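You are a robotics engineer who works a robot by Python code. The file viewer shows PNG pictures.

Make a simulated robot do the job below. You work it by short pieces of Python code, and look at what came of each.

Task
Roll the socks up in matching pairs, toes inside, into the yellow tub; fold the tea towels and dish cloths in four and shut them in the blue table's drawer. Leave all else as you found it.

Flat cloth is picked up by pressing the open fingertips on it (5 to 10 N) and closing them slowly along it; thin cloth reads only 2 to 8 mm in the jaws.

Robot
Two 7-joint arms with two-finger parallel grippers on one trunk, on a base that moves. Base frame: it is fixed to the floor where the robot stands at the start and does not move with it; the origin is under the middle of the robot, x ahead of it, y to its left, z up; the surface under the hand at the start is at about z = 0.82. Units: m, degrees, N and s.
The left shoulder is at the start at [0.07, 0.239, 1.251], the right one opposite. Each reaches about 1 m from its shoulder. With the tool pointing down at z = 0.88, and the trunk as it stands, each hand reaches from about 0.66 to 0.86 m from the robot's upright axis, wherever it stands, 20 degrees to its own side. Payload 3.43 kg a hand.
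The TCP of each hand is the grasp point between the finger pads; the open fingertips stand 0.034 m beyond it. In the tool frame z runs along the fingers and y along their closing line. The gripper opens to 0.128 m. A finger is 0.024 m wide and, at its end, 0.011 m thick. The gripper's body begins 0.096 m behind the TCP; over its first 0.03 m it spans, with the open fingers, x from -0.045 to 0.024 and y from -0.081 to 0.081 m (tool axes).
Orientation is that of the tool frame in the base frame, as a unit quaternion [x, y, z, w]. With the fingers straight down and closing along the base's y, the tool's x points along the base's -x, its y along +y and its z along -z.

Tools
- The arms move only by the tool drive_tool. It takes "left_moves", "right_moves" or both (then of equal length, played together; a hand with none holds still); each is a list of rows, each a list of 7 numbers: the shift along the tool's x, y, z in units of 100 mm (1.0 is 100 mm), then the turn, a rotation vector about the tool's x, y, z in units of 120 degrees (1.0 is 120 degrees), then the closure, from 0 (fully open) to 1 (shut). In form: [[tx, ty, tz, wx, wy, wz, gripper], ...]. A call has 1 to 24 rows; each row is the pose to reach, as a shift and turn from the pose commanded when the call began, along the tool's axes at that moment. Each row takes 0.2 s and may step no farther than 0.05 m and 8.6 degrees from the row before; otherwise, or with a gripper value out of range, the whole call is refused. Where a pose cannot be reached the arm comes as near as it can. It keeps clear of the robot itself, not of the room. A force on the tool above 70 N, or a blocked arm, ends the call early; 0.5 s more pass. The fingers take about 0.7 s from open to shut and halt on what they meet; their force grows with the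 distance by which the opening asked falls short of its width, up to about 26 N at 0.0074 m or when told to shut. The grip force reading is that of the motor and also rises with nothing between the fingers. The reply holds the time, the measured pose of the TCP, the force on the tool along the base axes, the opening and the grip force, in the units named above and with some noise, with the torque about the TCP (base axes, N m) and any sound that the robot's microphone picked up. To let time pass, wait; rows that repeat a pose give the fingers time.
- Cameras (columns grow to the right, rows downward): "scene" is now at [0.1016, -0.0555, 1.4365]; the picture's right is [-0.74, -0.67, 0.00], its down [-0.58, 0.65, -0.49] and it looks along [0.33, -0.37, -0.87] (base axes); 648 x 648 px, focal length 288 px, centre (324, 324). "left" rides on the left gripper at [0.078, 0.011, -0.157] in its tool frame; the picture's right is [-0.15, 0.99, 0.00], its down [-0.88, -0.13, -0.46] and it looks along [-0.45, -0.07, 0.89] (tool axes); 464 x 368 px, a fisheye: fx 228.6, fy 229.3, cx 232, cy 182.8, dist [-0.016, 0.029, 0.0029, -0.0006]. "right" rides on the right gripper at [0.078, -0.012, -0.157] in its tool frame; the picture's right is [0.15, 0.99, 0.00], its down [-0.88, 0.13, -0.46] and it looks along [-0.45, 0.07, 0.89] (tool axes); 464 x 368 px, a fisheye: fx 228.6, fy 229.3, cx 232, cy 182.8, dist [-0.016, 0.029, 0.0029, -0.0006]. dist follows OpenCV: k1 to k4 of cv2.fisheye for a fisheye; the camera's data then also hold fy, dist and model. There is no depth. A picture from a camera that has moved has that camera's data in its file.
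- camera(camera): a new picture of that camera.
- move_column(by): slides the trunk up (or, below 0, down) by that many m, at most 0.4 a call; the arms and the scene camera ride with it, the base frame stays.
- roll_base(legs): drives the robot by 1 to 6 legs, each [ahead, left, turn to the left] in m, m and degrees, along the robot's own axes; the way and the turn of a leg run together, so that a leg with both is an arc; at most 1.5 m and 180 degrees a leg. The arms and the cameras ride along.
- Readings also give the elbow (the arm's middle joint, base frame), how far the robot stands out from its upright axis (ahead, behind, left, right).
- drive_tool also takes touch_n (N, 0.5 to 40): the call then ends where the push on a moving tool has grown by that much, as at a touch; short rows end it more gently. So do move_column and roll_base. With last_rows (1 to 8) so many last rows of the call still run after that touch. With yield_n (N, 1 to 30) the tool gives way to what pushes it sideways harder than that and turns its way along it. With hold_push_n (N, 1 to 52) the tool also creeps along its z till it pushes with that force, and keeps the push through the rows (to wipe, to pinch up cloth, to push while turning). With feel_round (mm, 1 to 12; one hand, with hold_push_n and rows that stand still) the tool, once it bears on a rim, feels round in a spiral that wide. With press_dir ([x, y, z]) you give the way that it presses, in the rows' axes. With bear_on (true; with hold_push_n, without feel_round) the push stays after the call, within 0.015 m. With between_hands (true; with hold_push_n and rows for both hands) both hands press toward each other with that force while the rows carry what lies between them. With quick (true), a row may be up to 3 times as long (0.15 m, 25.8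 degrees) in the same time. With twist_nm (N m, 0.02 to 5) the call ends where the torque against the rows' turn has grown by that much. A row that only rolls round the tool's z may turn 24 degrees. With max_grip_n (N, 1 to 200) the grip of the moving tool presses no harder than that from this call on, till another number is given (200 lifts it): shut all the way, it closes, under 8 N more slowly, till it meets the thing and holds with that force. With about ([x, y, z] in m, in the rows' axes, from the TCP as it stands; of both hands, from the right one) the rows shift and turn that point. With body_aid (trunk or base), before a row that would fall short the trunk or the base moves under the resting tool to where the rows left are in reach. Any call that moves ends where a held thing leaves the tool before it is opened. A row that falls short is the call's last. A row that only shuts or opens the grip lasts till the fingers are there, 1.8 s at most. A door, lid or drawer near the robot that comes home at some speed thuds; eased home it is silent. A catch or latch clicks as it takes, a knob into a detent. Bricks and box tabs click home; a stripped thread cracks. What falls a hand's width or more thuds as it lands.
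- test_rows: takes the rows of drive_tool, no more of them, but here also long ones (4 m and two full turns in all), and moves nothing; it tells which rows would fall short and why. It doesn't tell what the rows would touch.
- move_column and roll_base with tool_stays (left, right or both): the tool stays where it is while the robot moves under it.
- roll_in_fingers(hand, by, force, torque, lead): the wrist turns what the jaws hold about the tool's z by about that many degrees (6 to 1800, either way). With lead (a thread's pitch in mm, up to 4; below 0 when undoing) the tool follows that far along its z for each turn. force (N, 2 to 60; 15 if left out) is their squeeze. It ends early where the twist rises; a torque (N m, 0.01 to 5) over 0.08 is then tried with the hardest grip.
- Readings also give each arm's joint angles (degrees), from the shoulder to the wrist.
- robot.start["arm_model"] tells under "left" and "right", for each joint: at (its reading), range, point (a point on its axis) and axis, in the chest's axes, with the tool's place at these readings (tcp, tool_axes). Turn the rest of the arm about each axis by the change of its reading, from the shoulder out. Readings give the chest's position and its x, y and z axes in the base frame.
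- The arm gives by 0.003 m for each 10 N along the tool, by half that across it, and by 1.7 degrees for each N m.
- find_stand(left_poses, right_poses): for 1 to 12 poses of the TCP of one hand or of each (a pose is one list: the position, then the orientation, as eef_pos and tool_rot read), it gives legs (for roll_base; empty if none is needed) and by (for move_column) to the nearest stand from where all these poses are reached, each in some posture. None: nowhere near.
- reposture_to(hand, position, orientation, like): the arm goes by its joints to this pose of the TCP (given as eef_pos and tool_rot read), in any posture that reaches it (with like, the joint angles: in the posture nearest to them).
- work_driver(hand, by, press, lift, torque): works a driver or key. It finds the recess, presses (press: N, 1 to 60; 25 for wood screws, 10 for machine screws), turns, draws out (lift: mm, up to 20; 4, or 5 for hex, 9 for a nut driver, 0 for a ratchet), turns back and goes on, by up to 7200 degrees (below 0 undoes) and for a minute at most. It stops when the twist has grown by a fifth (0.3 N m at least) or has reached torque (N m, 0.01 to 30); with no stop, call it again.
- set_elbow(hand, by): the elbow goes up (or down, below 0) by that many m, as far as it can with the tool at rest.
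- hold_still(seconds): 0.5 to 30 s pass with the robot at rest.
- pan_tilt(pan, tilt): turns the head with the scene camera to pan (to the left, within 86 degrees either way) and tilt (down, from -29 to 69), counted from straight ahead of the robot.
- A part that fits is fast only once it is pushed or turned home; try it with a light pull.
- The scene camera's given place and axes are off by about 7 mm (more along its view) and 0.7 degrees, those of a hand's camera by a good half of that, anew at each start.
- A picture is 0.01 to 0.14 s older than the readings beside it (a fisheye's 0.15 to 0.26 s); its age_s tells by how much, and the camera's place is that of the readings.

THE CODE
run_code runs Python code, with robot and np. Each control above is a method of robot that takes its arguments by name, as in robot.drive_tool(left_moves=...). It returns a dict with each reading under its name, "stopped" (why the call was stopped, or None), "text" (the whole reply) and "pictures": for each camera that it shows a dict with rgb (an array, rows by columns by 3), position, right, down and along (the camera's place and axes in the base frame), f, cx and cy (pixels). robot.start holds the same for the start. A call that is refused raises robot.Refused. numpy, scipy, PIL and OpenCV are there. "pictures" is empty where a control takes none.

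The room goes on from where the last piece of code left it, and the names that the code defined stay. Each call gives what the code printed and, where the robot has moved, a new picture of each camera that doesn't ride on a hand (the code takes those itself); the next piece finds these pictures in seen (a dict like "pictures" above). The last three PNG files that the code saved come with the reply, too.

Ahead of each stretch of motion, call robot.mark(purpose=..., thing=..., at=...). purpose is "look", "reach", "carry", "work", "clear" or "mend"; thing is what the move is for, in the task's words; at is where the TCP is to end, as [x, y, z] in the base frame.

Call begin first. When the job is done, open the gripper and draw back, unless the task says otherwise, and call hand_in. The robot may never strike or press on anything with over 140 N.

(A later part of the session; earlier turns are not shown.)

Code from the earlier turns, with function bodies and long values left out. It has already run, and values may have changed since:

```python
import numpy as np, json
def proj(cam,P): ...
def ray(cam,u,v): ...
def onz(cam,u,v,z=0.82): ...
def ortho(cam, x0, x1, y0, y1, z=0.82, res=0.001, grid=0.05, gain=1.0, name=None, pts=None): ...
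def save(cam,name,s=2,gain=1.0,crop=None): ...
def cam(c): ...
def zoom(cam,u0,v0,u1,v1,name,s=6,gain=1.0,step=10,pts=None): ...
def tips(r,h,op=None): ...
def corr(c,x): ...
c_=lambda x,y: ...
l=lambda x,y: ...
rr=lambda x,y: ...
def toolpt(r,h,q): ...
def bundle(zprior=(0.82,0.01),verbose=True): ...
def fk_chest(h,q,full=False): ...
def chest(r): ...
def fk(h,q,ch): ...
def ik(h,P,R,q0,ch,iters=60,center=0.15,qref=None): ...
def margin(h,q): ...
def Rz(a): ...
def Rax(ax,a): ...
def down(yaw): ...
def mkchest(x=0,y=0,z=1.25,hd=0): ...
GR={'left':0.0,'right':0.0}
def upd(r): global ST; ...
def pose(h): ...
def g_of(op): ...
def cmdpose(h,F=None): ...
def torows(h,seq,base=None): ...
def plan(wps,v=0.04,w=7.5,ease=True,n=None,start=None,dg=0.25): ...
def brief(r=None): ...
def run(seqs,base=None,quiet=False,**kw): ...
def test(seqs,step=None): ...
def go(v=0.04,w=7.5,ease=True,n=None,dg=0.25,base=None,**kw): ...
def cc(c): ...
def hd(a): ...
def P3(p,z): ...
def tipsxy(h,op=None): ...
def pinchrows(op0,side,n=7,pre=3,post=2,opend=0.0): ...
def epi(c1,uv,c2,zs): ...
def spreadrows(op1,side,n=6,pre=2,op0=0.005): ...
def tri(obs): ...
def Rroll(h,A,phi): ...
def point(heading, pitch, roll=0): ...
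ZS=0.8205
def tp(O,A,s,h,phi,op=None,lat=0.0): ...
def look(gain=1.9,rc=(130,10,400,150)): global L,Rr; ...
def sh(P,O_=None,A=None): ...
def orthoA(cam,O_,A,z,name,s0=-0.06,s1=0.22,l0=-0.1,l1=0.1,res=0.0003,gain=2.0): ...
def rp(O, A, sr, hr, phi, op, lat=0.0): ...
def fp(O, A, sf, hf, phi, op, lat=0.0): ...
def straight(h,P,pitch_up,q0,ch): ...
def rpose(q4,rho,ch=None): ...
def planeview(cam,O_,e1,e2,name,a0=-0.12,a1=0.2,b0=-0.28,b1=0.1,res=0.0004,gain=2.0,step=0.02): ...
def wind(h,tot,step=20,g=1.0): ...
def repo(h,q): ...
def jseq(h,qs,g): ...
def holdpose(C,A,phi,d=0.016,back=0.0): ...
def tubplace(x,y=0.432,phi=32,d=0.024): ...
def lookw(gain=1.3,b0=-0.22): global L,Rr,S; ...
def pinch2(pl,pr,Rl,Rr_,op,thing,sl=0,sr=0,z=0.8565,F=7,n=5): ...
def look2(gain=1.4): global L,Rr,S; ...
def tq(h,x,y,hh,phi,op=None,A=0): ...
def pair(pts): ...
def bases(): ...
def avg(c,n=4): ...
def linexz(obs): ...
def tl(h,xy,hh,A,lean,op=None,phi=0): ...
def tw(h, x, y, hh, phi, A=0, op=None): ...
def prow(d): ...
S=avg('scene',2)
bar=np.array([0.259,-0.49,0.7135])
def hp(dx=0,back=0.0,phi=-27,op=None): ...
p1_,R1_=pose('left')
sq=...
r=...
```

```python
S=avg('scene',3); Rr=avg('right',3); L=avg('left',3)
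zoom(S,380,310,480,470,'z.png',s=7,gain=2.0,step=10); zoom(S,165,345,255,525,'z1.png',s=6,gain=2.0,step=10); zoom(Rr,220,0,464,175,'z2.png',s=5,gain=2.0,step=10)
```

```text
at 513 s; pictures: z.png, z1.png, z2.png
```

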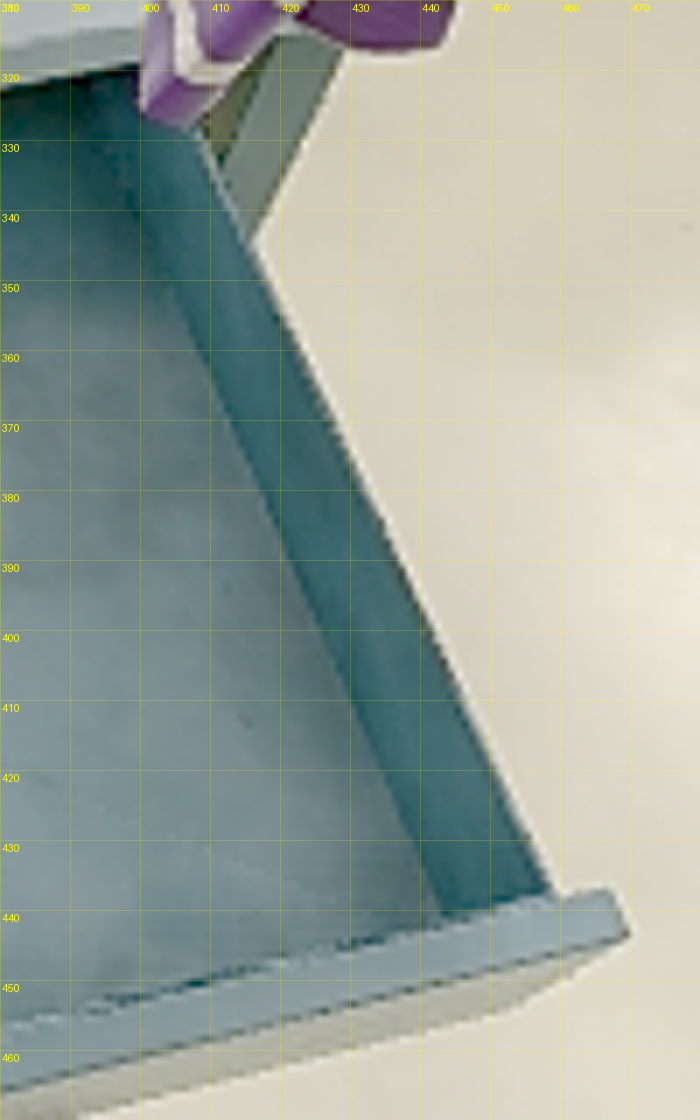

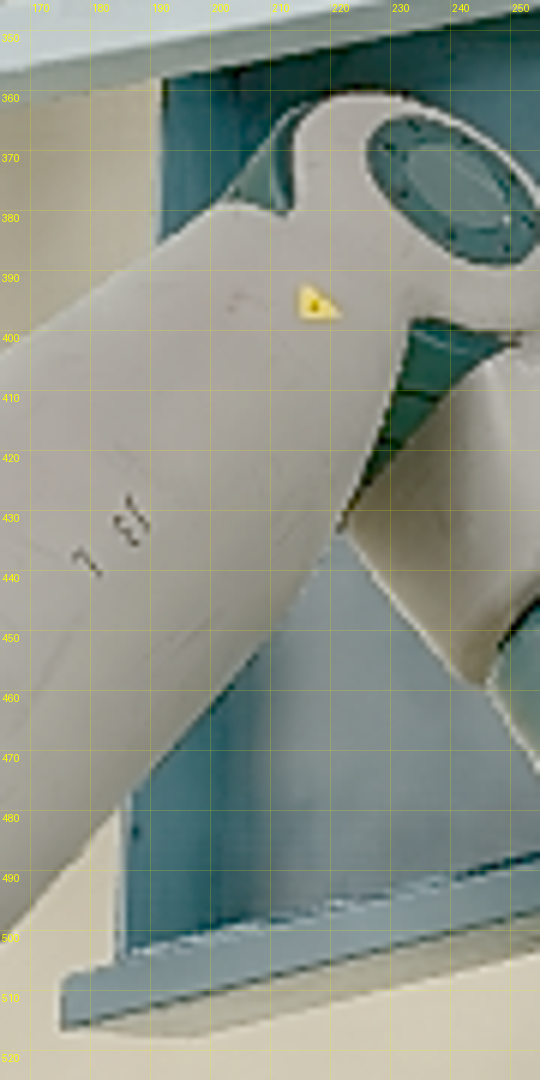

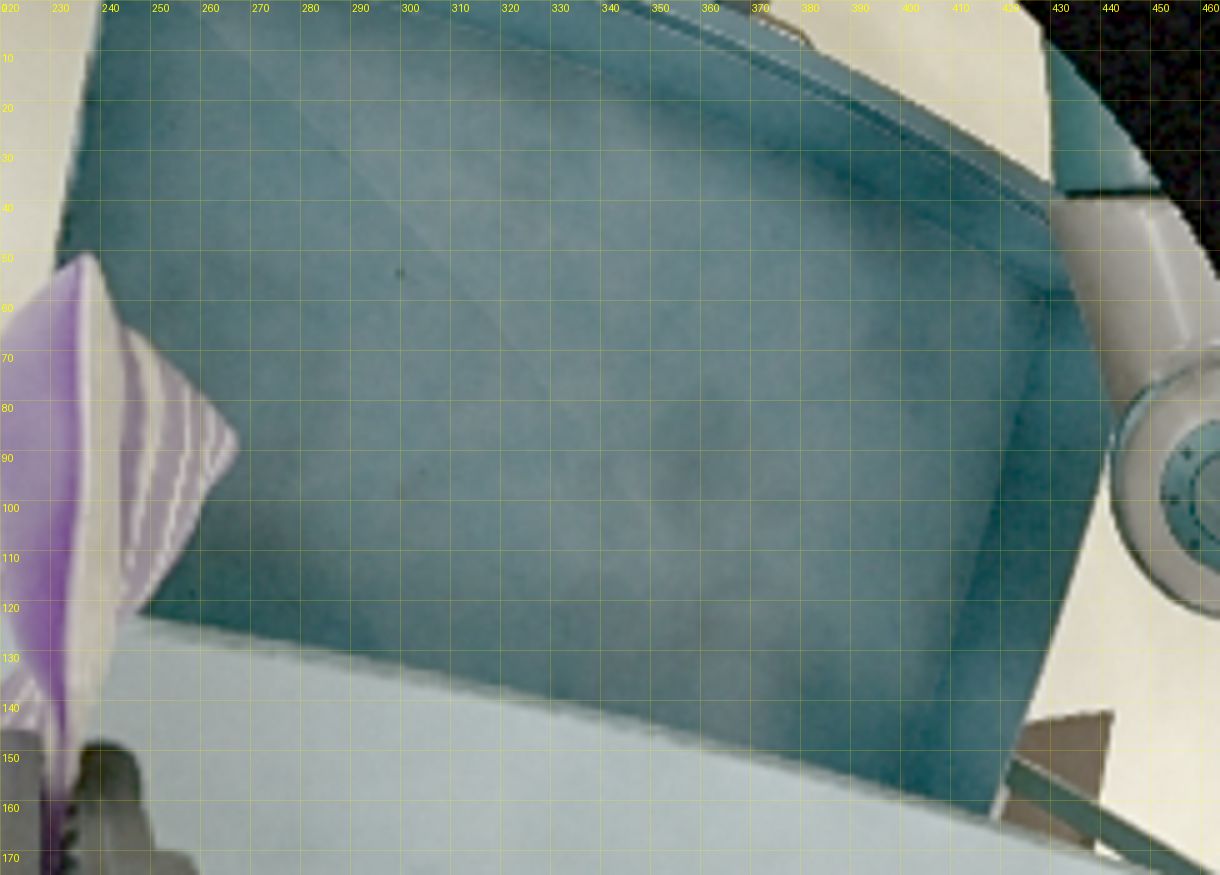

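```python
def rd(cam,uv):
    d=ray(cam,*uv); return np.asarray(d[1] if isinstance(d,tuple) else d)
def lineyz(obs):
    A_=[];b_=[]
    for cam,uv in obs:
        d=rd(cam,uv); o=np.asarray(cam['position']); n=np.array([-d[2],d[1]]); n/=np.linalg.norm(n); A_.append(n); b_.append(n@o[[1,2]])
    return np.round(np.linalg.lstsq(np.array(A_),np.array(b_),rcond=None)[0],4)
def onx(cam,uv,x):
    d=rd(cam,uv); o=np.asarray(cam['position']); return np.round(o+d*(x-o[0])/d[0],4)
def ony(cam,uv,y):
    d=rd(cam,uv); o=np.asarray(cam['position']); return np.round(o+d*(y-o[1])/d[1],4)
print('left wall top',lineyz([(S,(191.7,370)),(Rr,(431,123))]),'left floor edge',lineyz([(S,(203.5,480)),(Rr,(414,120))]))
print('right wall top',lineyz([(S,(437,390)),(Rr,(234.5,30))]))
print('speck',tri([(S,(415.3,413)),(Rr,(254.5,25))]),tri([(S,(364,404)),(Rr,(300,54.5))]))
print('front top',np.round(onx(S,(470,443.5),-0.065),3),np.round(onx(S,(175.3,516),-0.065),3),'front bottom',onx(S,(453,454.5),-0.065),onx(S,(197,518),-0.065))
for y in (-0.785,-0.79): print(ony(S,(421,390),y),ony(S,(436.5,390),y))
for z in (0.68,0.69): print('floor front',np.round(onz(Rr,380,30,z),3),np.round(onz(Rr,426,58,z),3),'back',np.round(onz(L,412,150,z),3))
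```

```text
left wall top [-0.1949  0.7683] left floor edge [-0.213   0.7107]
right wall top [-0.7966  0.778 ]
speck (array([ 0.05495468, -0.75369389,  0.68923837]), [array([-0.6, -0.3]), array([-0.4, -0.5])]) (array([ 0.10503409, -0.62753727,  0.69348523]), [array([-0.1, -0.1]), array([-0.1, -0.2])])
front top [-0.065 -0.784  0.841] [-0.065 -0.198  0.81 ] front bottom [-0.065  -0.7918  0.7226] [-0.065  -0.1931  0.6881]
[ 0.1032 -0.785   0.7137] [ 0.0672 -0.785   0.8003]
[ 0.1071 -0.79    0.7016] [ 0.0705 -0.79    0.7897]
floor front [-0.047 -0.404  0.68 ] [-0.04  -0.204  0.68 ] back [ 0.396 -0.599  0.68 ]
floor front [-0.043 -0.41   0.69 ] [-0.036 -0.214  0.69 ] back [ 0.366 -0.589  0.69 ]
at 513 s; pictures: none, as the robot has not moved
```

```python
p1_,R1_=pose('left')
wps=[(p1_+np.array([0,-0.001,0]),R1_,0.028),(p1_-0.028*R1_[:,2],R1_,0.028),(np.array([-0.112,-0.475,0.83]),Rroll('left',0,-15),0.035),
     (np.array([-0.02,-0.38,0.915]),Rroll('left',10,-5),0.06),tq('left',0.22,-0.13,0.11,0,0.09,A=50),tq('left',0.40,-0.005,0.09,0,0.10,A=90)]
sq=plan(dict(left=wps),v=0.04,w=7.8,dg=0.14)
for p,R,g in sq['left'][:9]: print(np.round(p+0.034*R[:,2],3),round(g,2))
r=test(sq)
if 'fall short' not in r['text'] and len(sq['left'])<30:
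    robot.mark(purpose="reach", thing="green tea towel", at=[0.40,-0.005,0.858])
    run(sq); look2(1.3); L=avg('left',2); ortho(L,0.28,0.52,-0.28,0.27,res=0.0005,grid=0.02,name='o.png',gain=1.2)
```

```text
[-0.091 -0.492  0.697] 0.93
[-0.091 -0.493  0.697] 0.8
[-0.105 -0.491  0.727] 0.78
[-0.105 -0.484  0.767] 0.75
[-0.103 -0.474  0.8  ] 0.72
[-0.089 -0.456  0.827] 0.67
[-0.067 -0.431  0.851] 0.62
[-0.04  -0.404  0.87 ] 0.57
[-0.015 -0.377  0.882] 0.53
24 rows: left hand would fall short: row 4, 5, 6, 7, 8, 9, 10, 11, 12, 13, 14, 15, 16, 17, 18, 19, 20, 21, 22, 23, 24 (row 4: the arm would meet the robot's body; short by 0.012 m and 2.0 degrees; another posture of the arm reaches the last pose; with body_aid the robot looks for a place from which the rows are in reach)
at 513 s; pictures: scene
```

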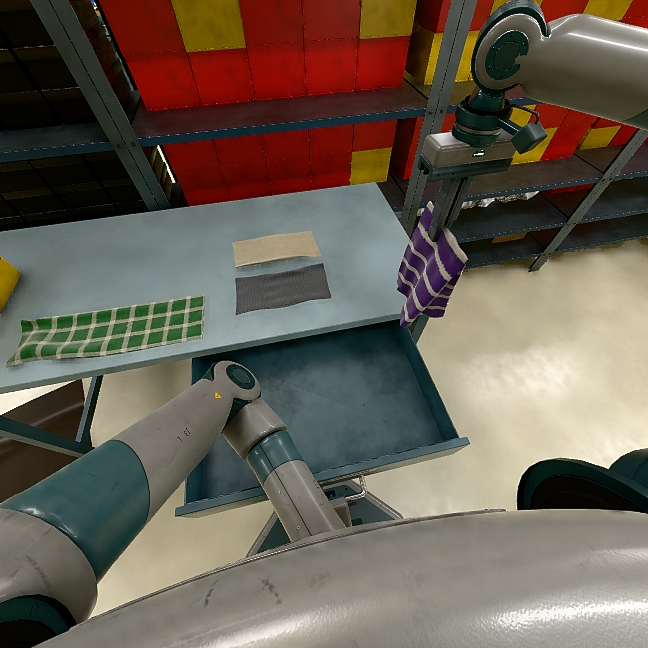

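```python
def tz(h,x,y,z,phi,op=None,A=0): return tq(h,x,y,z-ZS,phi,op,A)
for mid in ([tz('left',-0.115,-0.48,0.745,-8,0.028),tz('left',-0.12,-0.45,0.79,10,0.028),tz('left',-0.07,-0.39,0.85,14,0.04,A=5)],
            [tz('left',-0.115,-0.44,0.74,-12,0.028),tz('left',-0.12,-0.37,0.78,5,0.028),tz('left',-0.07,-0.30,0.845,14,0.04,A=5)]):
    wps=[(p1_+np.array([0,-0.001,0]),R1_,0.028),(p1_-0.028*R1_[:,2],R1_,0.028)]+mid+[tq('left',0.22,-0.13,0.09,5,0.09,A=50),tq('left',0.40,-0.005,0.09,0,0.10,A=90)]
    sq=plan(dict(left=wps),v=0.04,w=7.8,dg=0.14); r=test(sq)
    if 'fall short' not in r['text']: break
for p,R,g in sq['left'][:14]: print(np.round(p+0.034*R[:,2],3),np.round(R[:,2],2),round(g,2))
```

```text
26 rows: left hand would fall short: row 6, 7, 8, 9, 10, 11, 12, 13, 14, 15, 16, 17, 18, 19, 20, 21, 22, 23, 24 (row 6: the arm would meet the robot's body; short by 0.017 m and 8.0 degrees; another posture of the arm reaches the last pose; with body_aid the robot looks for a place from which the rows are in reach)
25 rows: left hand would fall short: row 6, 7, 8, 9, 10, 11, 12, 13, 14, 15, 16, 17, 18, 19, 20, 21, 22, 23, 24 (row 6: the arm would meet the robot's body; short by 0.034 m and 7.0 degrees; another posture of the arm reaches the last pose; with body_aid the robot looks for a place from which the rows are in reach)
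[-0.091 -0.492  0.697] [ 0.46 -0.01 -0.89] 0.93
[-0.091 -0.493  0.697] [ 0.46 -0.01 -0.89] 0.8
[-0.105 -0.491  0.724] [ 0.44 -0.01 -0.9 ] 0.78
[-0.111 -0.469  0.732] [ 0.32 -0.   -0.95] 0.78
[-0.115 -0.437  0.741] [ 0.2  -0.   -0.98] 0.78
[-0.118 -0.406  0.757] [ 0.07  0.   -1.  ] 0.78
[-0.12  -0.375  0.777] [-0.06  0.   -1.  ] 0.78
[-0.113 -0.348  0.799] [-0.13 -0.   -0.99] 0.75
[-0.093 -0.324  0.825] [-0.19 -0.01 -0.98] 0.72
[-0.071 -0.301  0.845] [-0.24 -0.02 -0.97] 0.69
[-0.045 -0.28   0.856] [-0.22 -0.03 -0.97] 0.64
[-0.016 -0.26   0.868] [-0.2  -0.04 -0.98] 0.6
[ 0.016 -0.241  0.878] [-0.18 -0.05 -0.98] 0.56
[ 0.05  -0.222  0.888] [-0.16 -0.06 -0.98] 0.51
at 513 s; pictures: scene
```

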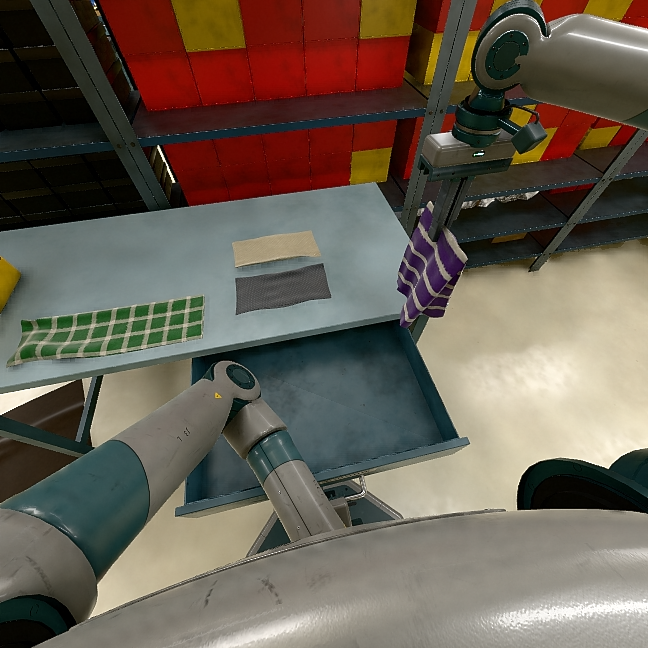

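```python
def tv(h,x,y,z,phi,lean,op=None,A=0):
    # fingertips at x,y,z; yaw A; phi>0 wrist forward; lean>0 wrist to the left (+y)
    R=Rax(hd(0),-lean)@Rax(hd(90),phi)@Rroll(h,A,0); return (np.array([x,y,z])-0.034*R[:,2],R,op)
for mid in ([tv('left',-0.115,-0.485,0.75,-15,22,0.028),tv('left',-0.11,-0.47,0.815,0,46,0.028),tv('left',0.0,-0.42,0.845,5,40,0.04,A=8)],
            [tv('left',-0.115,-0.485,0.75,-15,28,0.028),tv('left',-0.11,-0.47,0.812,0,55,0.028),tv('left',0.02,-0.42,0.84,5,48,0.04,A=8)]):
    wps=[(p1_+np.array([0,-0.001,0]),R1_,0.028),(p1_-0.028*R1_[:,2],R1_,0.028)]+mid+[tv('left',0.22,-0.20,0.91,0,15,0.09,A=48),tq('left',0.40,-0.005,0.09,0,0.10,A=90)]
    sq=plan(dict(left=wps),v=0.04,w=7.8,dg=0.14); r=test(sq)
    if 'fall short' not in r['text']: break
for p,R,g in sq['left'][:18]: print(np.round(p+0.034*R[:,2],3),np.round(R[:,2],2),round(g,2),'body',np.round(p+R@np.array([0.024,0.081,-0.096]),3),'cam',np.round(p+R@np.array([0.11,0.011,-0.157]),3))
```

```text
28 rows: left hand would fall short: row 6, 7, 8, 9, 10, 11, 12, 13, 14, 15, 16, 17, 18, 19, 20, 21, 22, 23, 24 (row 6: joint 4 at its end (1 is at the shoulder); short by 0.017 m and 8.0 degrees; another posture of the arm reaches the last pose; with body_aid the robot looks for a place from which the rows are in reach)
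29 rows: left hand would fall short: row 6, 7, 8, 9, 10, 11, 12, 13, 14, 15, 16, 17, 18, 19, 20, 21, 22, 23, 24 (row 6: joint 4 at its end (1 is at the shoulder); short by 0.007 m and 5.0 degrees; another posture of the arm reaches the last pose; with body_aid the robot looks for a place from which the rows are in reach)
[-0.091 -0.492  0.697] [ 0.46 -0.01 -0.89] 0.93 body [-0.079 -0.467  0.849] cam [-0.17  -0.381  0.871]
[-0.091 -0.493  0.697] [ 0.46 -0.01 -0.89] 0.8 body [-0.079 -0.467  0.849] cam [-0.17  -0.382  0.871]
[-0.105 -0.492  0.724] [ 0.45 -0.03 -0.89] 0.78 body [-0.091 -0.463  0.876] cam [-0.181 -0.377  0.896]
[-0.108 -0.492  0.733] [ 0.4  -0.14 -0.91] 0.78 body [-0.086 -0.445  0.879] cam [-0.174 -0.355  0.893]
[-0.111 -0.49   0.738] [ 0.35 -0.26 -0.9 ] 0.78 body [-0.08  -0.426  0.876] cam [-0.167 -0.333  0.884]
[-0.114 -0.487  0.744] [ 0.3  -0.37 -0.88] 0.78 body [-0.075 -0.407  0.871] cam [-0.159 -0.313  0.872]
[-0.116 -0.484  0.753] [ 0.24 -0.48 -0.84] 0.78 body [-0.068 -0.391  0.868] cam [-0.151 -0.295  0.861]
[-0.116 -0.482  0.767] [ 0.18 -0.59 -0.79] 0.78 body [-0.059 -0.378  0.868] cam [-0.138 -0.28   0.854]
[-0.115 -0.479  0.784] [ 0.11 -0.68 -0.72] 0.78 body [-0.049 -0.367  0.869] cam [-0.124 -0.268  0.847]
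[-0.113 -0.474  0.801] [ 0.05 -0.77 -0.64] 0.78 body [-0.038 -0.357  0.869] cam [-0.11  -0.257  0.84 ]
[-0.107 -0.467  0.814] [-0.01 -0.81 -0.58] 0.77 body [-0.026 -0.348  0.869] cam [-0.096 -0.248  0.836]
[-0.08  -0.456  0.822] [-0.03 -0.79 -0.61] 0.75 body [ 0.003 -0.338  0.878] cam [-0.069 -0.237  0.851]
[-0.037 -0.443  0.829] [-0.05 -0.77 -0.63] 0.72 body [ 0.048 -0.326  0.885] cam [-0.026 -0.225  0.865]
[ 0.006 -0.427  0.837] [-0.08 -0.75 -0.66] 0.7 body [ 0.093 -0.312  0.893] cam [ 0.018 -0.211  0.879]
[ 0.039 -0.408  0.845] [-0.07 -0.71 -0.7 ] 0.66 body [ 0.122 -0.292  0.905] cam [ 0.041 -0.194  0.9  ]
[ 0.068 -0.384  0.856] [-0.04 -0.66 -0.75] 0.6 body [ 0.144 -0.266  0.921] cam [ 0.055 -0.176  0.928]
[ 0.096 -0.356  0.868] [-0.01 -0.6  -0.8 ] 0.55 body [ 0.164 -0.237  0.94 ] cam [ 0.068 -0.156  0.957]
[ 0.122 -0.326  0.88 ] [ 0.01 -0.54 -0.84] 0.5 body [ 0.183 -0.207  0.959] cam [ 0.081 -0.136  0.986]
at 513 s; pictures: scene
```

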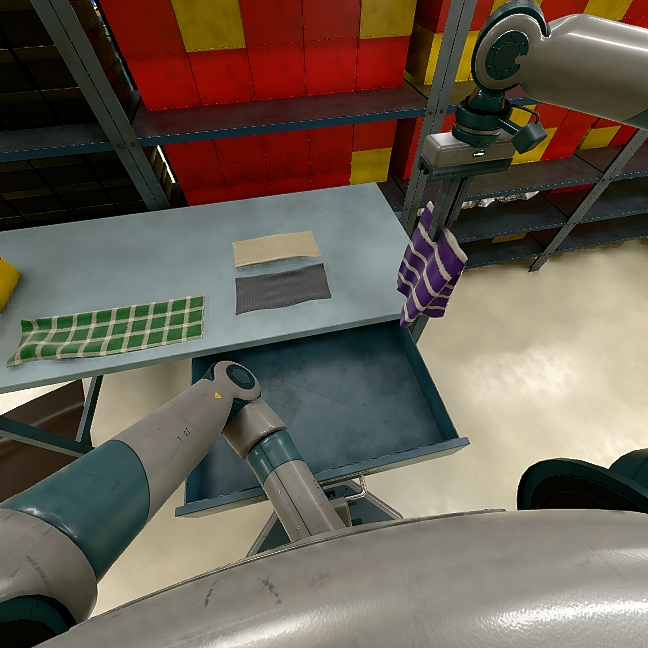

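```python
sq=plan(dict(left=[(p1_+np.array([0,-0.001,0]),R1_,0.028),(p1_-0.028*R1_[:,2],R1_,0.028)]),v=0.02,dg=0.14)
robot.mark(purpose="clear", thing="drawer handle", at=[-0.12,-0.49,0.862])
r=run(sq,quiet=True)
r=upd(robot.move_column(by=0.11)); brief(); print(r['chest position'])
wps=[tv('left',-0.03,-0.46,0.838,-17,3,0.04,A=3),tv('left',0.10,-0.35,0.87,-6,5,0.07,A=25),tv('left',0.26,-0.16,0.915,0,3,0.09,A=60),tq('left',0.40,-0.005,0.10,0,0.10,A=90)]
sq=plan(dict(left=wps),v=0.04,w=7.8,dg=0.14); r=test(sq)
if 'fall short' not in r['text'] and len(sq['left'])<30:
    robot.mark(purpose="reach", thing="green tea towel", at=[0.40,-0.005,0.858])
    run(sq); look2(1.3); L=avg('left',2); ortho(L,0.28,0.52,-0.28,0.27,res=0.0005,grid=0.02,name='o.png',gain=1.2)
```

```text
left [-0.1195, -0.4886, 0.8627] z [ 0.45  0.   -0.89] y [ 0.89 -0.01  0.45] F [1.7, -3.1, 0.1] op 0.0267 gf 0.0 q [52.2, -19.0, -140.8, 129.3, 33.5, -115.5, 73.0]
right [0.2632, -0.776, 1.2336] z [-0.  0. -1.] y [-0.02  1.    0.  ] F [-0.1, 0.3, 0.4] op 0.0036 gf 9.3 q [102.9, 56.2, -90.0, 112.6, 100.8, -97.0, 56.2]
t 517.1 stopped None []
[-0.2745, -0.4638, 1.3652]
20 rows: every row is in reach
left [0.4012, -0.0052, 0.9543] z [-0. -0. -1.] y [ 0.  1. -0.] F [0.4, -1.0, 0.3] op 0.1008 gf 0.1 q [88.4, 46.9, -117.3, 70.1, 99.3, -62.7, 20.9]
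right [0.2626, -0.7752, 1.2346] z [-0.  0. -1.] y [-0.02  1.    0.  ] F [0.2, 0.1, 0.5] op 0.0036 gf 8.6 q [103.0, 56.6, -89.9, 112.9, 100.9, -97.1, 56.2]
t 522.3 stopped None ["left joints allow a turn about the tool's z of: [190.0, -160.0]"]
at 522 s; pictures: scene, l.png, r.png, o.png
```

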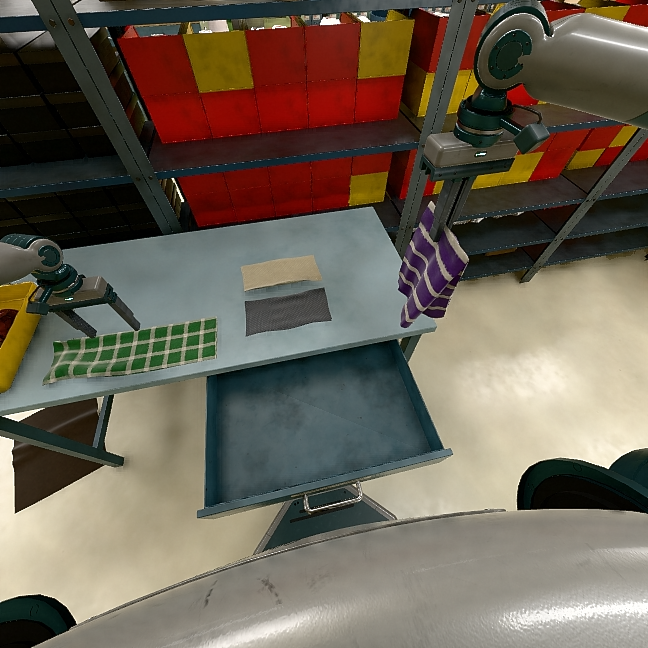

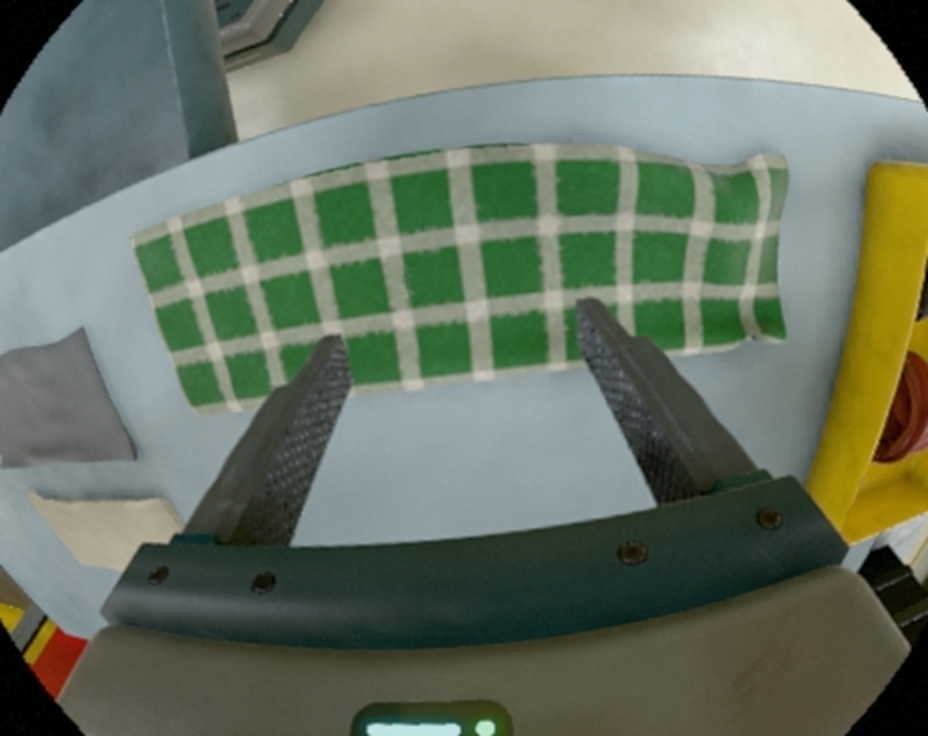

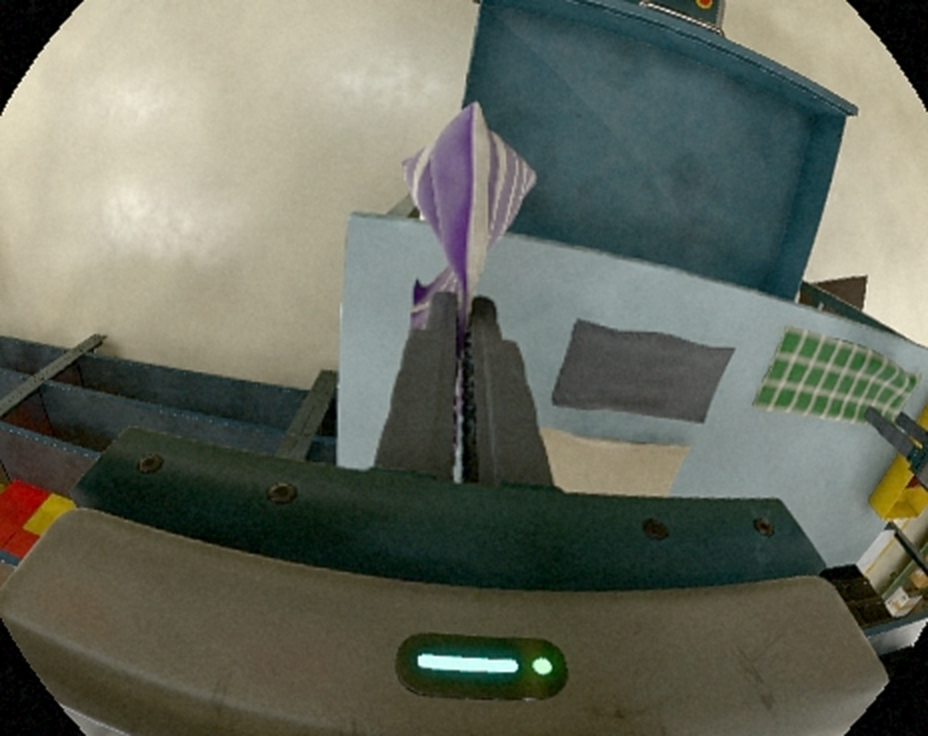

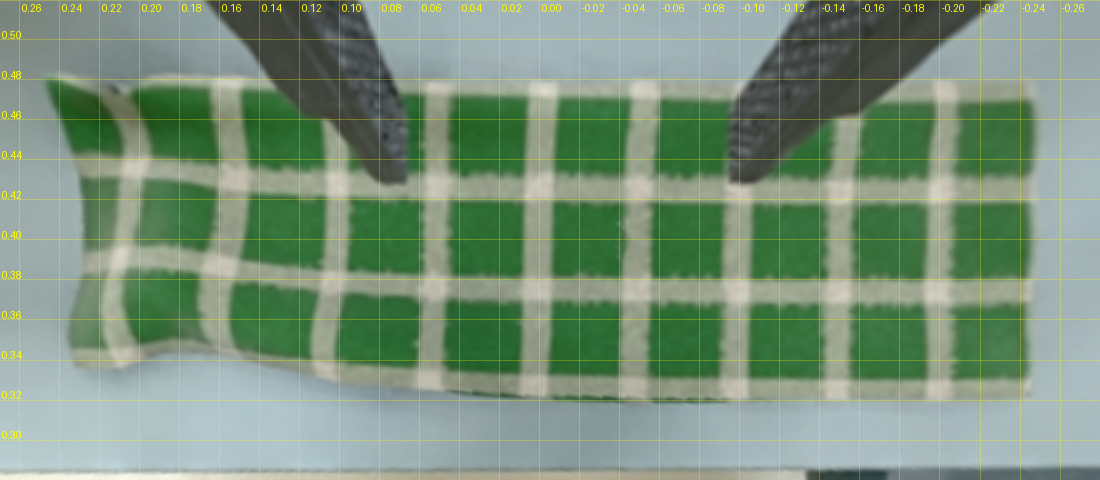

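```python
X=0.19
def rp(y,z,lean,op=None,x=None): return tv('right',X if x is None else x,y,z,0,lean,op,A=-90)
car=[rp(-0.45,1.10,0,x=0.20),rp(-0.19,1.02,-4),rp(-0.125,0.97,-6),rp(-0.125,0.928,-8)]
lay=[rp(-0.20,0.905,-15),rp(-0.28,0.86,-25),rp(-0.35,0.80,-34),rp(-0.408,0.742,-40),rp(-0.442,0.708,-42)]
rel=[rp(-0.444,0.716,-42,0.024),rp(-0.484,0.732,-42,0.03),rp(-0.55,0.81,-22,0.06)]
r=test(plan(dict(right=car+lay+rel),v=0.045))
if 'fall short' not in r['text']:
    robot.mark(purpose="carry", thing="purple tea towel", at=[float(a) for a in lay[-1][0]])
    r=run(plan(dict(right=car),v=0.04))
    look2(1.3); zoom(S,130,230,330,430,'z.png',s=5,gain=1.6,step=0)
```

```text
34 rows: right hand would fall short: row 12, 13 (row 12: joint 2 at its end (1 is at the shoulder); short by 0.004 m and 0.0 degrees; another posture of the arm reaches the last pose; with body_aid the robot looks for a place from which the rows are in reach)
at 522 s; pictures: scene
```

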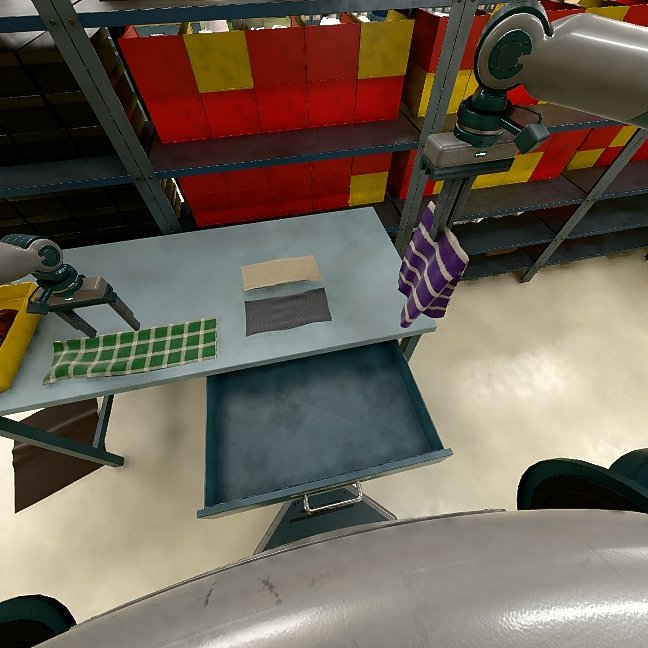

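```python
car=[rp(-0.45,1.10,-5,x=0.20),rp(-0.20,1.02,-14),rp(-0.135,0.97,-18),rp(-0.135,0.928,-18)]
lay=[rp(-0.205,0.905,-21),rp(-0.28,0.86,-27),rp(-0.35,0.80,-34),rp(-0.408,0.742,-40),rp(-0.442,0.708,-42)]
r=test(plan(dict(right=car+lay+rel),v=0.045))
if 'fall short' not in r['text']:
    robot.mark(purpose="carry", thing="purple tea towel", at=[float(a) for a in lay[-1][0]])
    r=run(plan(dict(right=car),v=0.04))
    look2(1.3); zoom(S,130,230,330,430,'z.png',s=5,gain=1.6,step=0)
```

```text
34 rows: every row is in reach
left [0.4013, -0.004, 0.9537] z [ 0. -0. -1.] y [ 0.  1. -0.] F [0.4, -1.2, 0.2] op 0.1008 gf 0.1 q [89.0, 46.8, -118.2, 70.4, 99.6, -62.3, 21.1]
right [0.1912, -0.1459, 0.9594] z [-0.    0.3  -0.95] y [0.   0.95 0.3 ] F [1.3, -0.1, -0.5] op 0.0036 gf 9.3 q [73.5, -15.4, -99.6, 75.9, 74.2, -63.6, 94.4]
t 527.8 stopped None ["right joints allow a turn about the tool's z of: [90.0, -260.0]"]
at 530 s; pictures: scene, l.png, r.png, z.png
```

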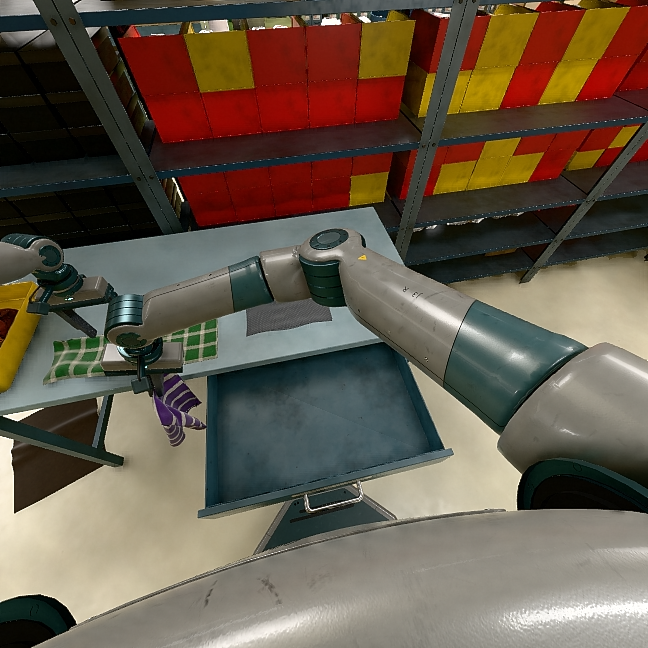

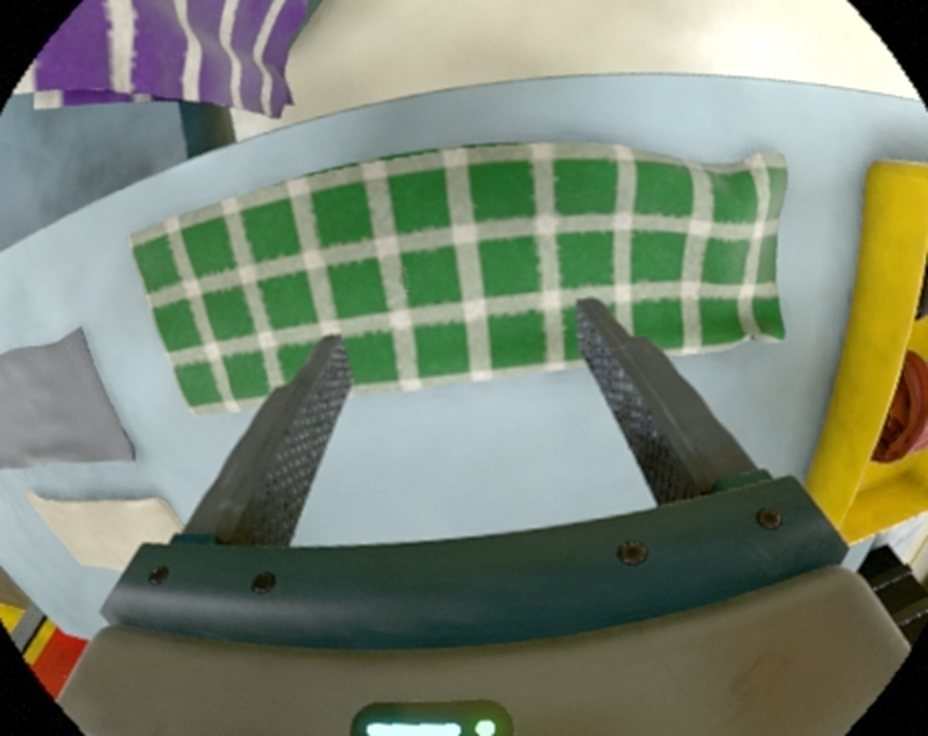

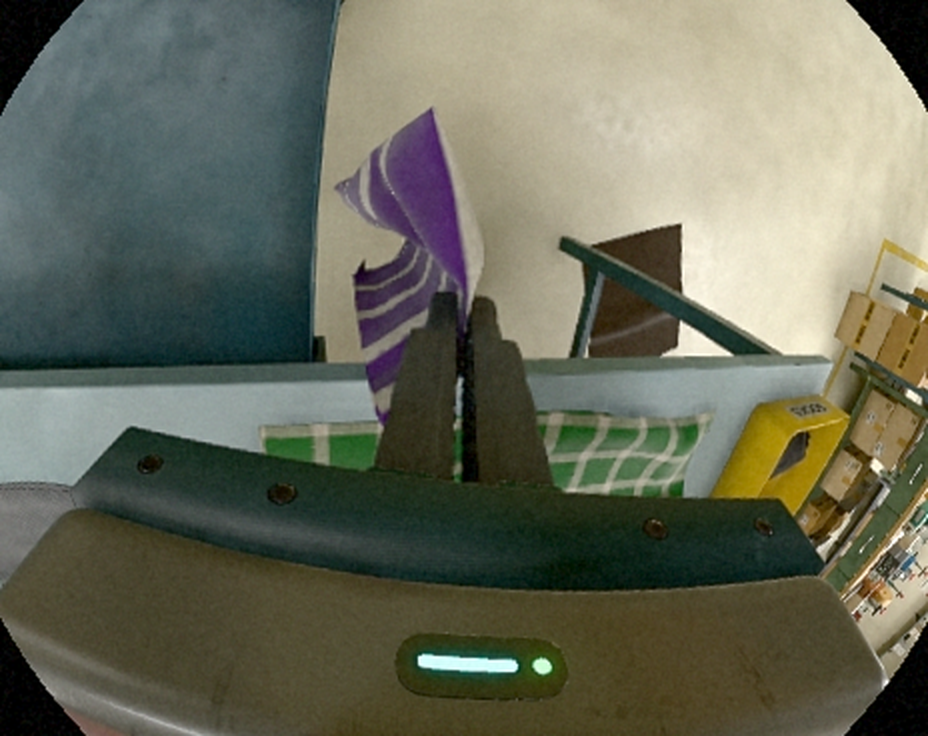

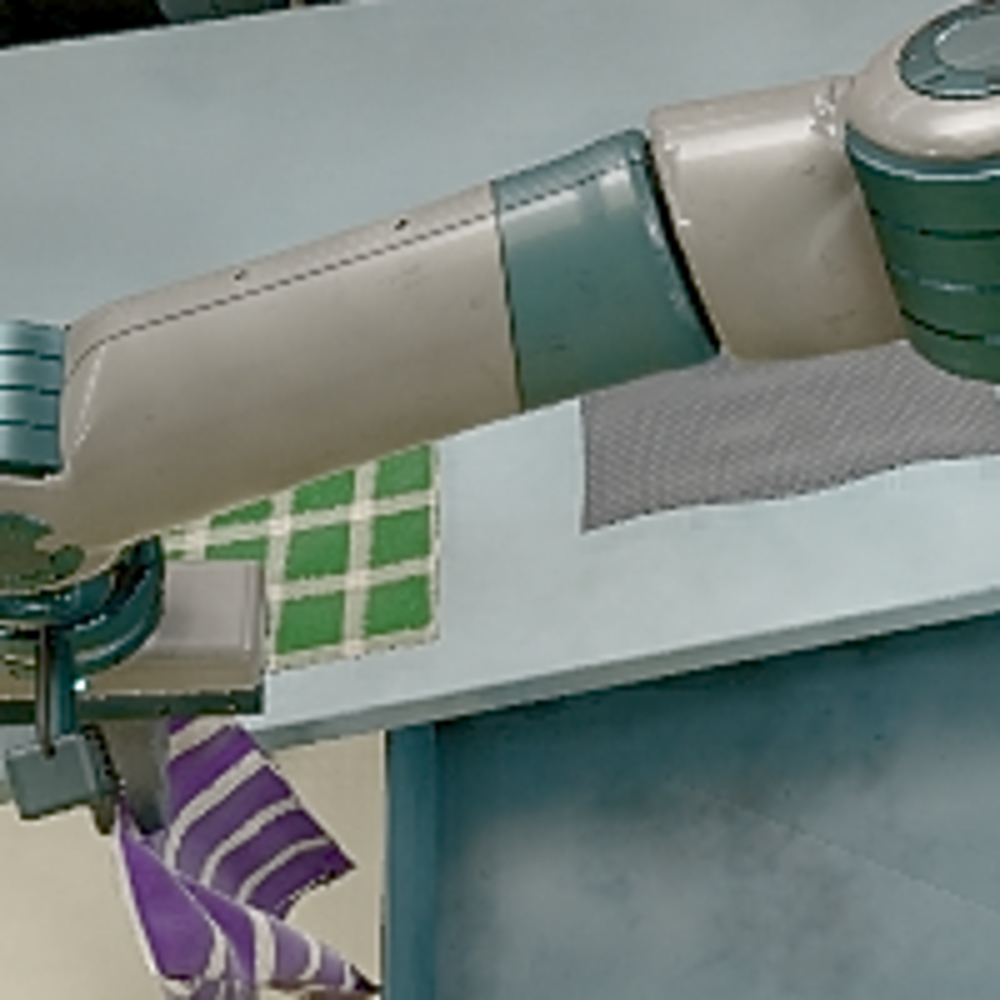

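```python
r=run(plan(dict(right=lay),v=0.022))
look2(1.4); zoom(S,180,320,380,480,'z.png',s=5,gain=1.6,step=0)
```

```text
left [0.4012, -0.0042, 0.9538] z [ 0. -0. -1.] y [ 0.  1. -0.] F [0.1, -1.7, -0.1] op 0.1008 gf 0.1 q [88.8, 46.8, -118.2, 70.1, 99.8, -62.2, 20.8]
right [0.1909, -0.4646, 0.732] z [ 0.01  0.67 -0.74] y [0.   0.74 0.67] F [0.5, 0.3, -0.1] op 0.0036 gf 9.8 q [56.1, 26.9, -115.8, 86.0, 88.4, -11.7, 48.7]
t 536.1 stopped None ["right joints allow a turn about the tool's z of: [190.0, -220.0]"]
at 536 s; pictures: scene, l.png, r.png, z.png
```

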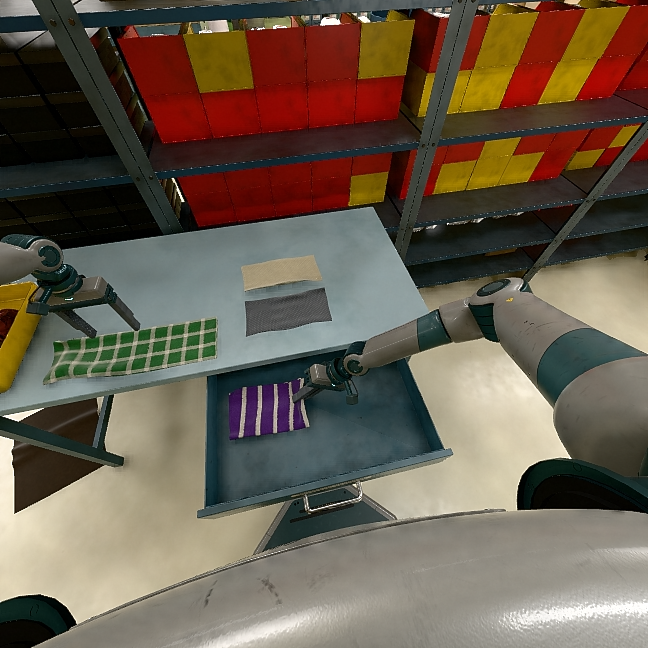

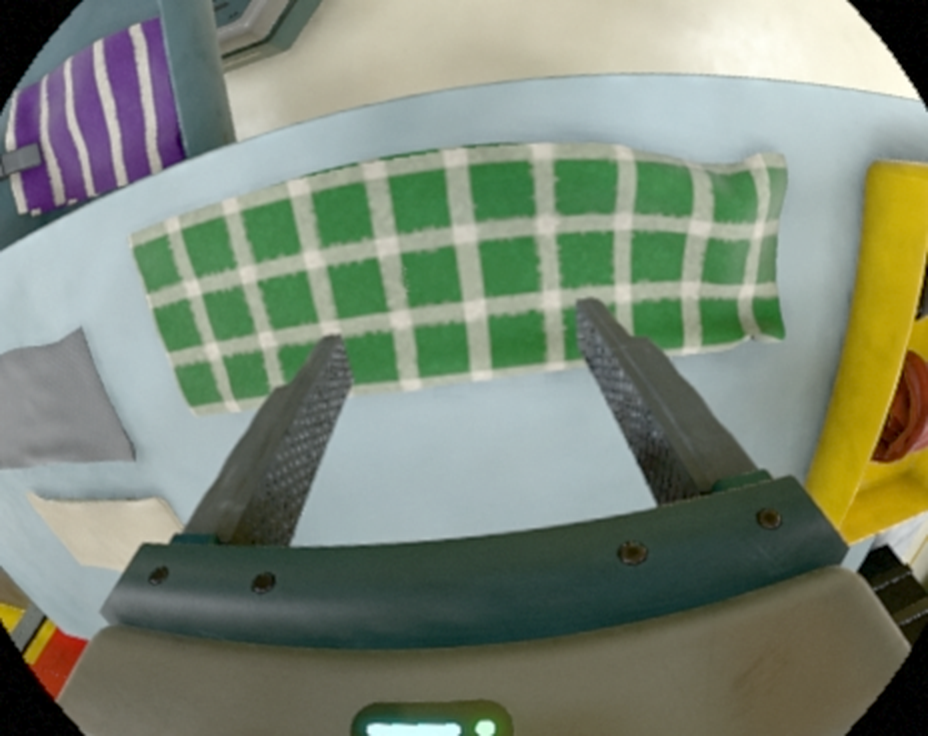

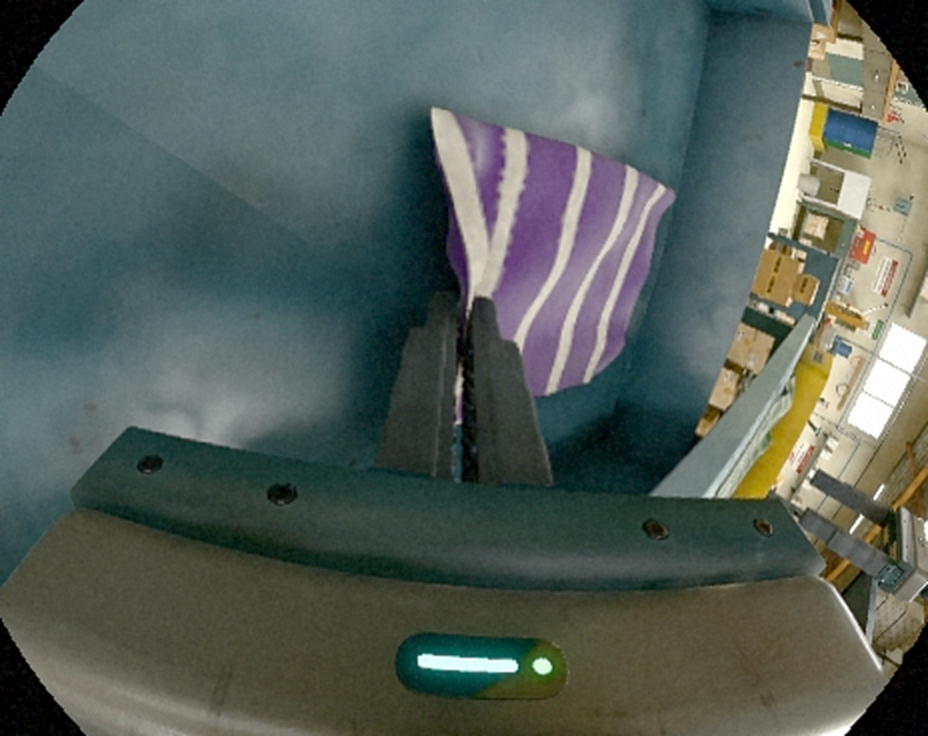

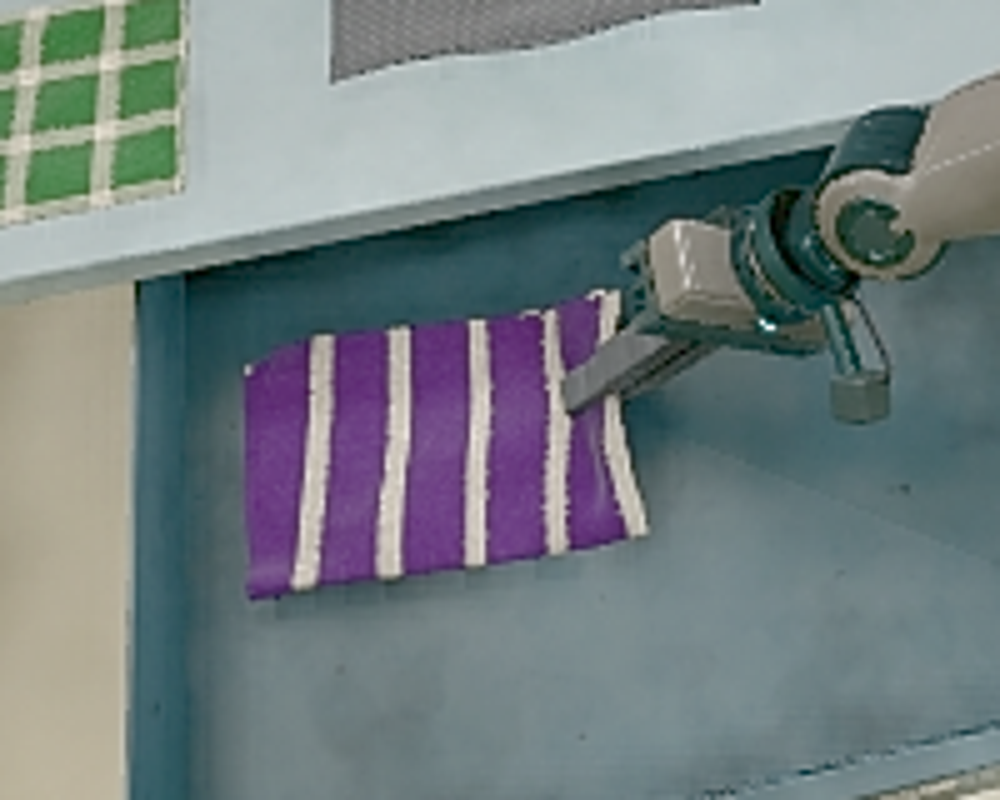

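```python
sq=plan(dict(right=rel),v=0.025,dg=0.08)
robot.mark(purpose="clear", thing="purple tea towel", at=[float(a) for a in rel[-1][0]])
r=run(sq,quiet=True); print(r['stopped'],r['right_ft_force'])
S=cc('scene'); ortho(S,-0.08,0.33,-0.83,-0.17,z=0.70,res=0.0007,name='o1.png',gain=1.6)
wps=[tv('right',0.22,-0.55,0.885,0,-10,0.08,A=-90),tv('right',0.35,-0.50,0.905,0,-2,0.095,A=-90),tq('right',0.446,-0.465,0.06,0,0.10,A=-90)]
sq=plan(dict(right=wps),v=0.04); r2=test(sq)
if 'fall short' not in r2['text'] and not r['stopped']:
    robot.mark(purpose="reach", thing="grey dish cloth", at=[0.446,-0.465,0.8575])
    run(sq); Rr=avg('right',2); ortho(Rr,0.34,0.56,-0.64,-0.29,res=0.0004,grid=0.02,name='o2.png',gain=1.4)
    S=avg('scene',2); ortho(S,-0.08,0.33,-0.83,-0.17,z=0.70,res=0.0007,name='o.png',gain=1.6)
```

```text
None [-0.1, 0.6, 0.0]
10 rows: every row is in reach
left [0.4011, -0.0043, 0.9541] z [ 0. -0. -1.] y [ 0.  1. -0.] F [-0.1, -0.8, 0.0] op 0.1008 gf 0.1 q [89.0, 46.9, -118.2, 70.6, 99.6, -62.2, 21.2]
right [0.4464, -0.4652, 0.9144] z [-0.  0. -1.] y [0. 1. 0.] F [-0.5, 0.0, 1.6] op 0.0996 gf 0.1 q [79.1, 2.4, -108.0, 50.4, 93.3, -68.6, 49.6]
t 542.0 stopped None ["right joints allow a turn about the tool's z of: [120.0, -220.0]"]
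at 542 s; pictures: scene, o1.png, o2.png, o.png
```

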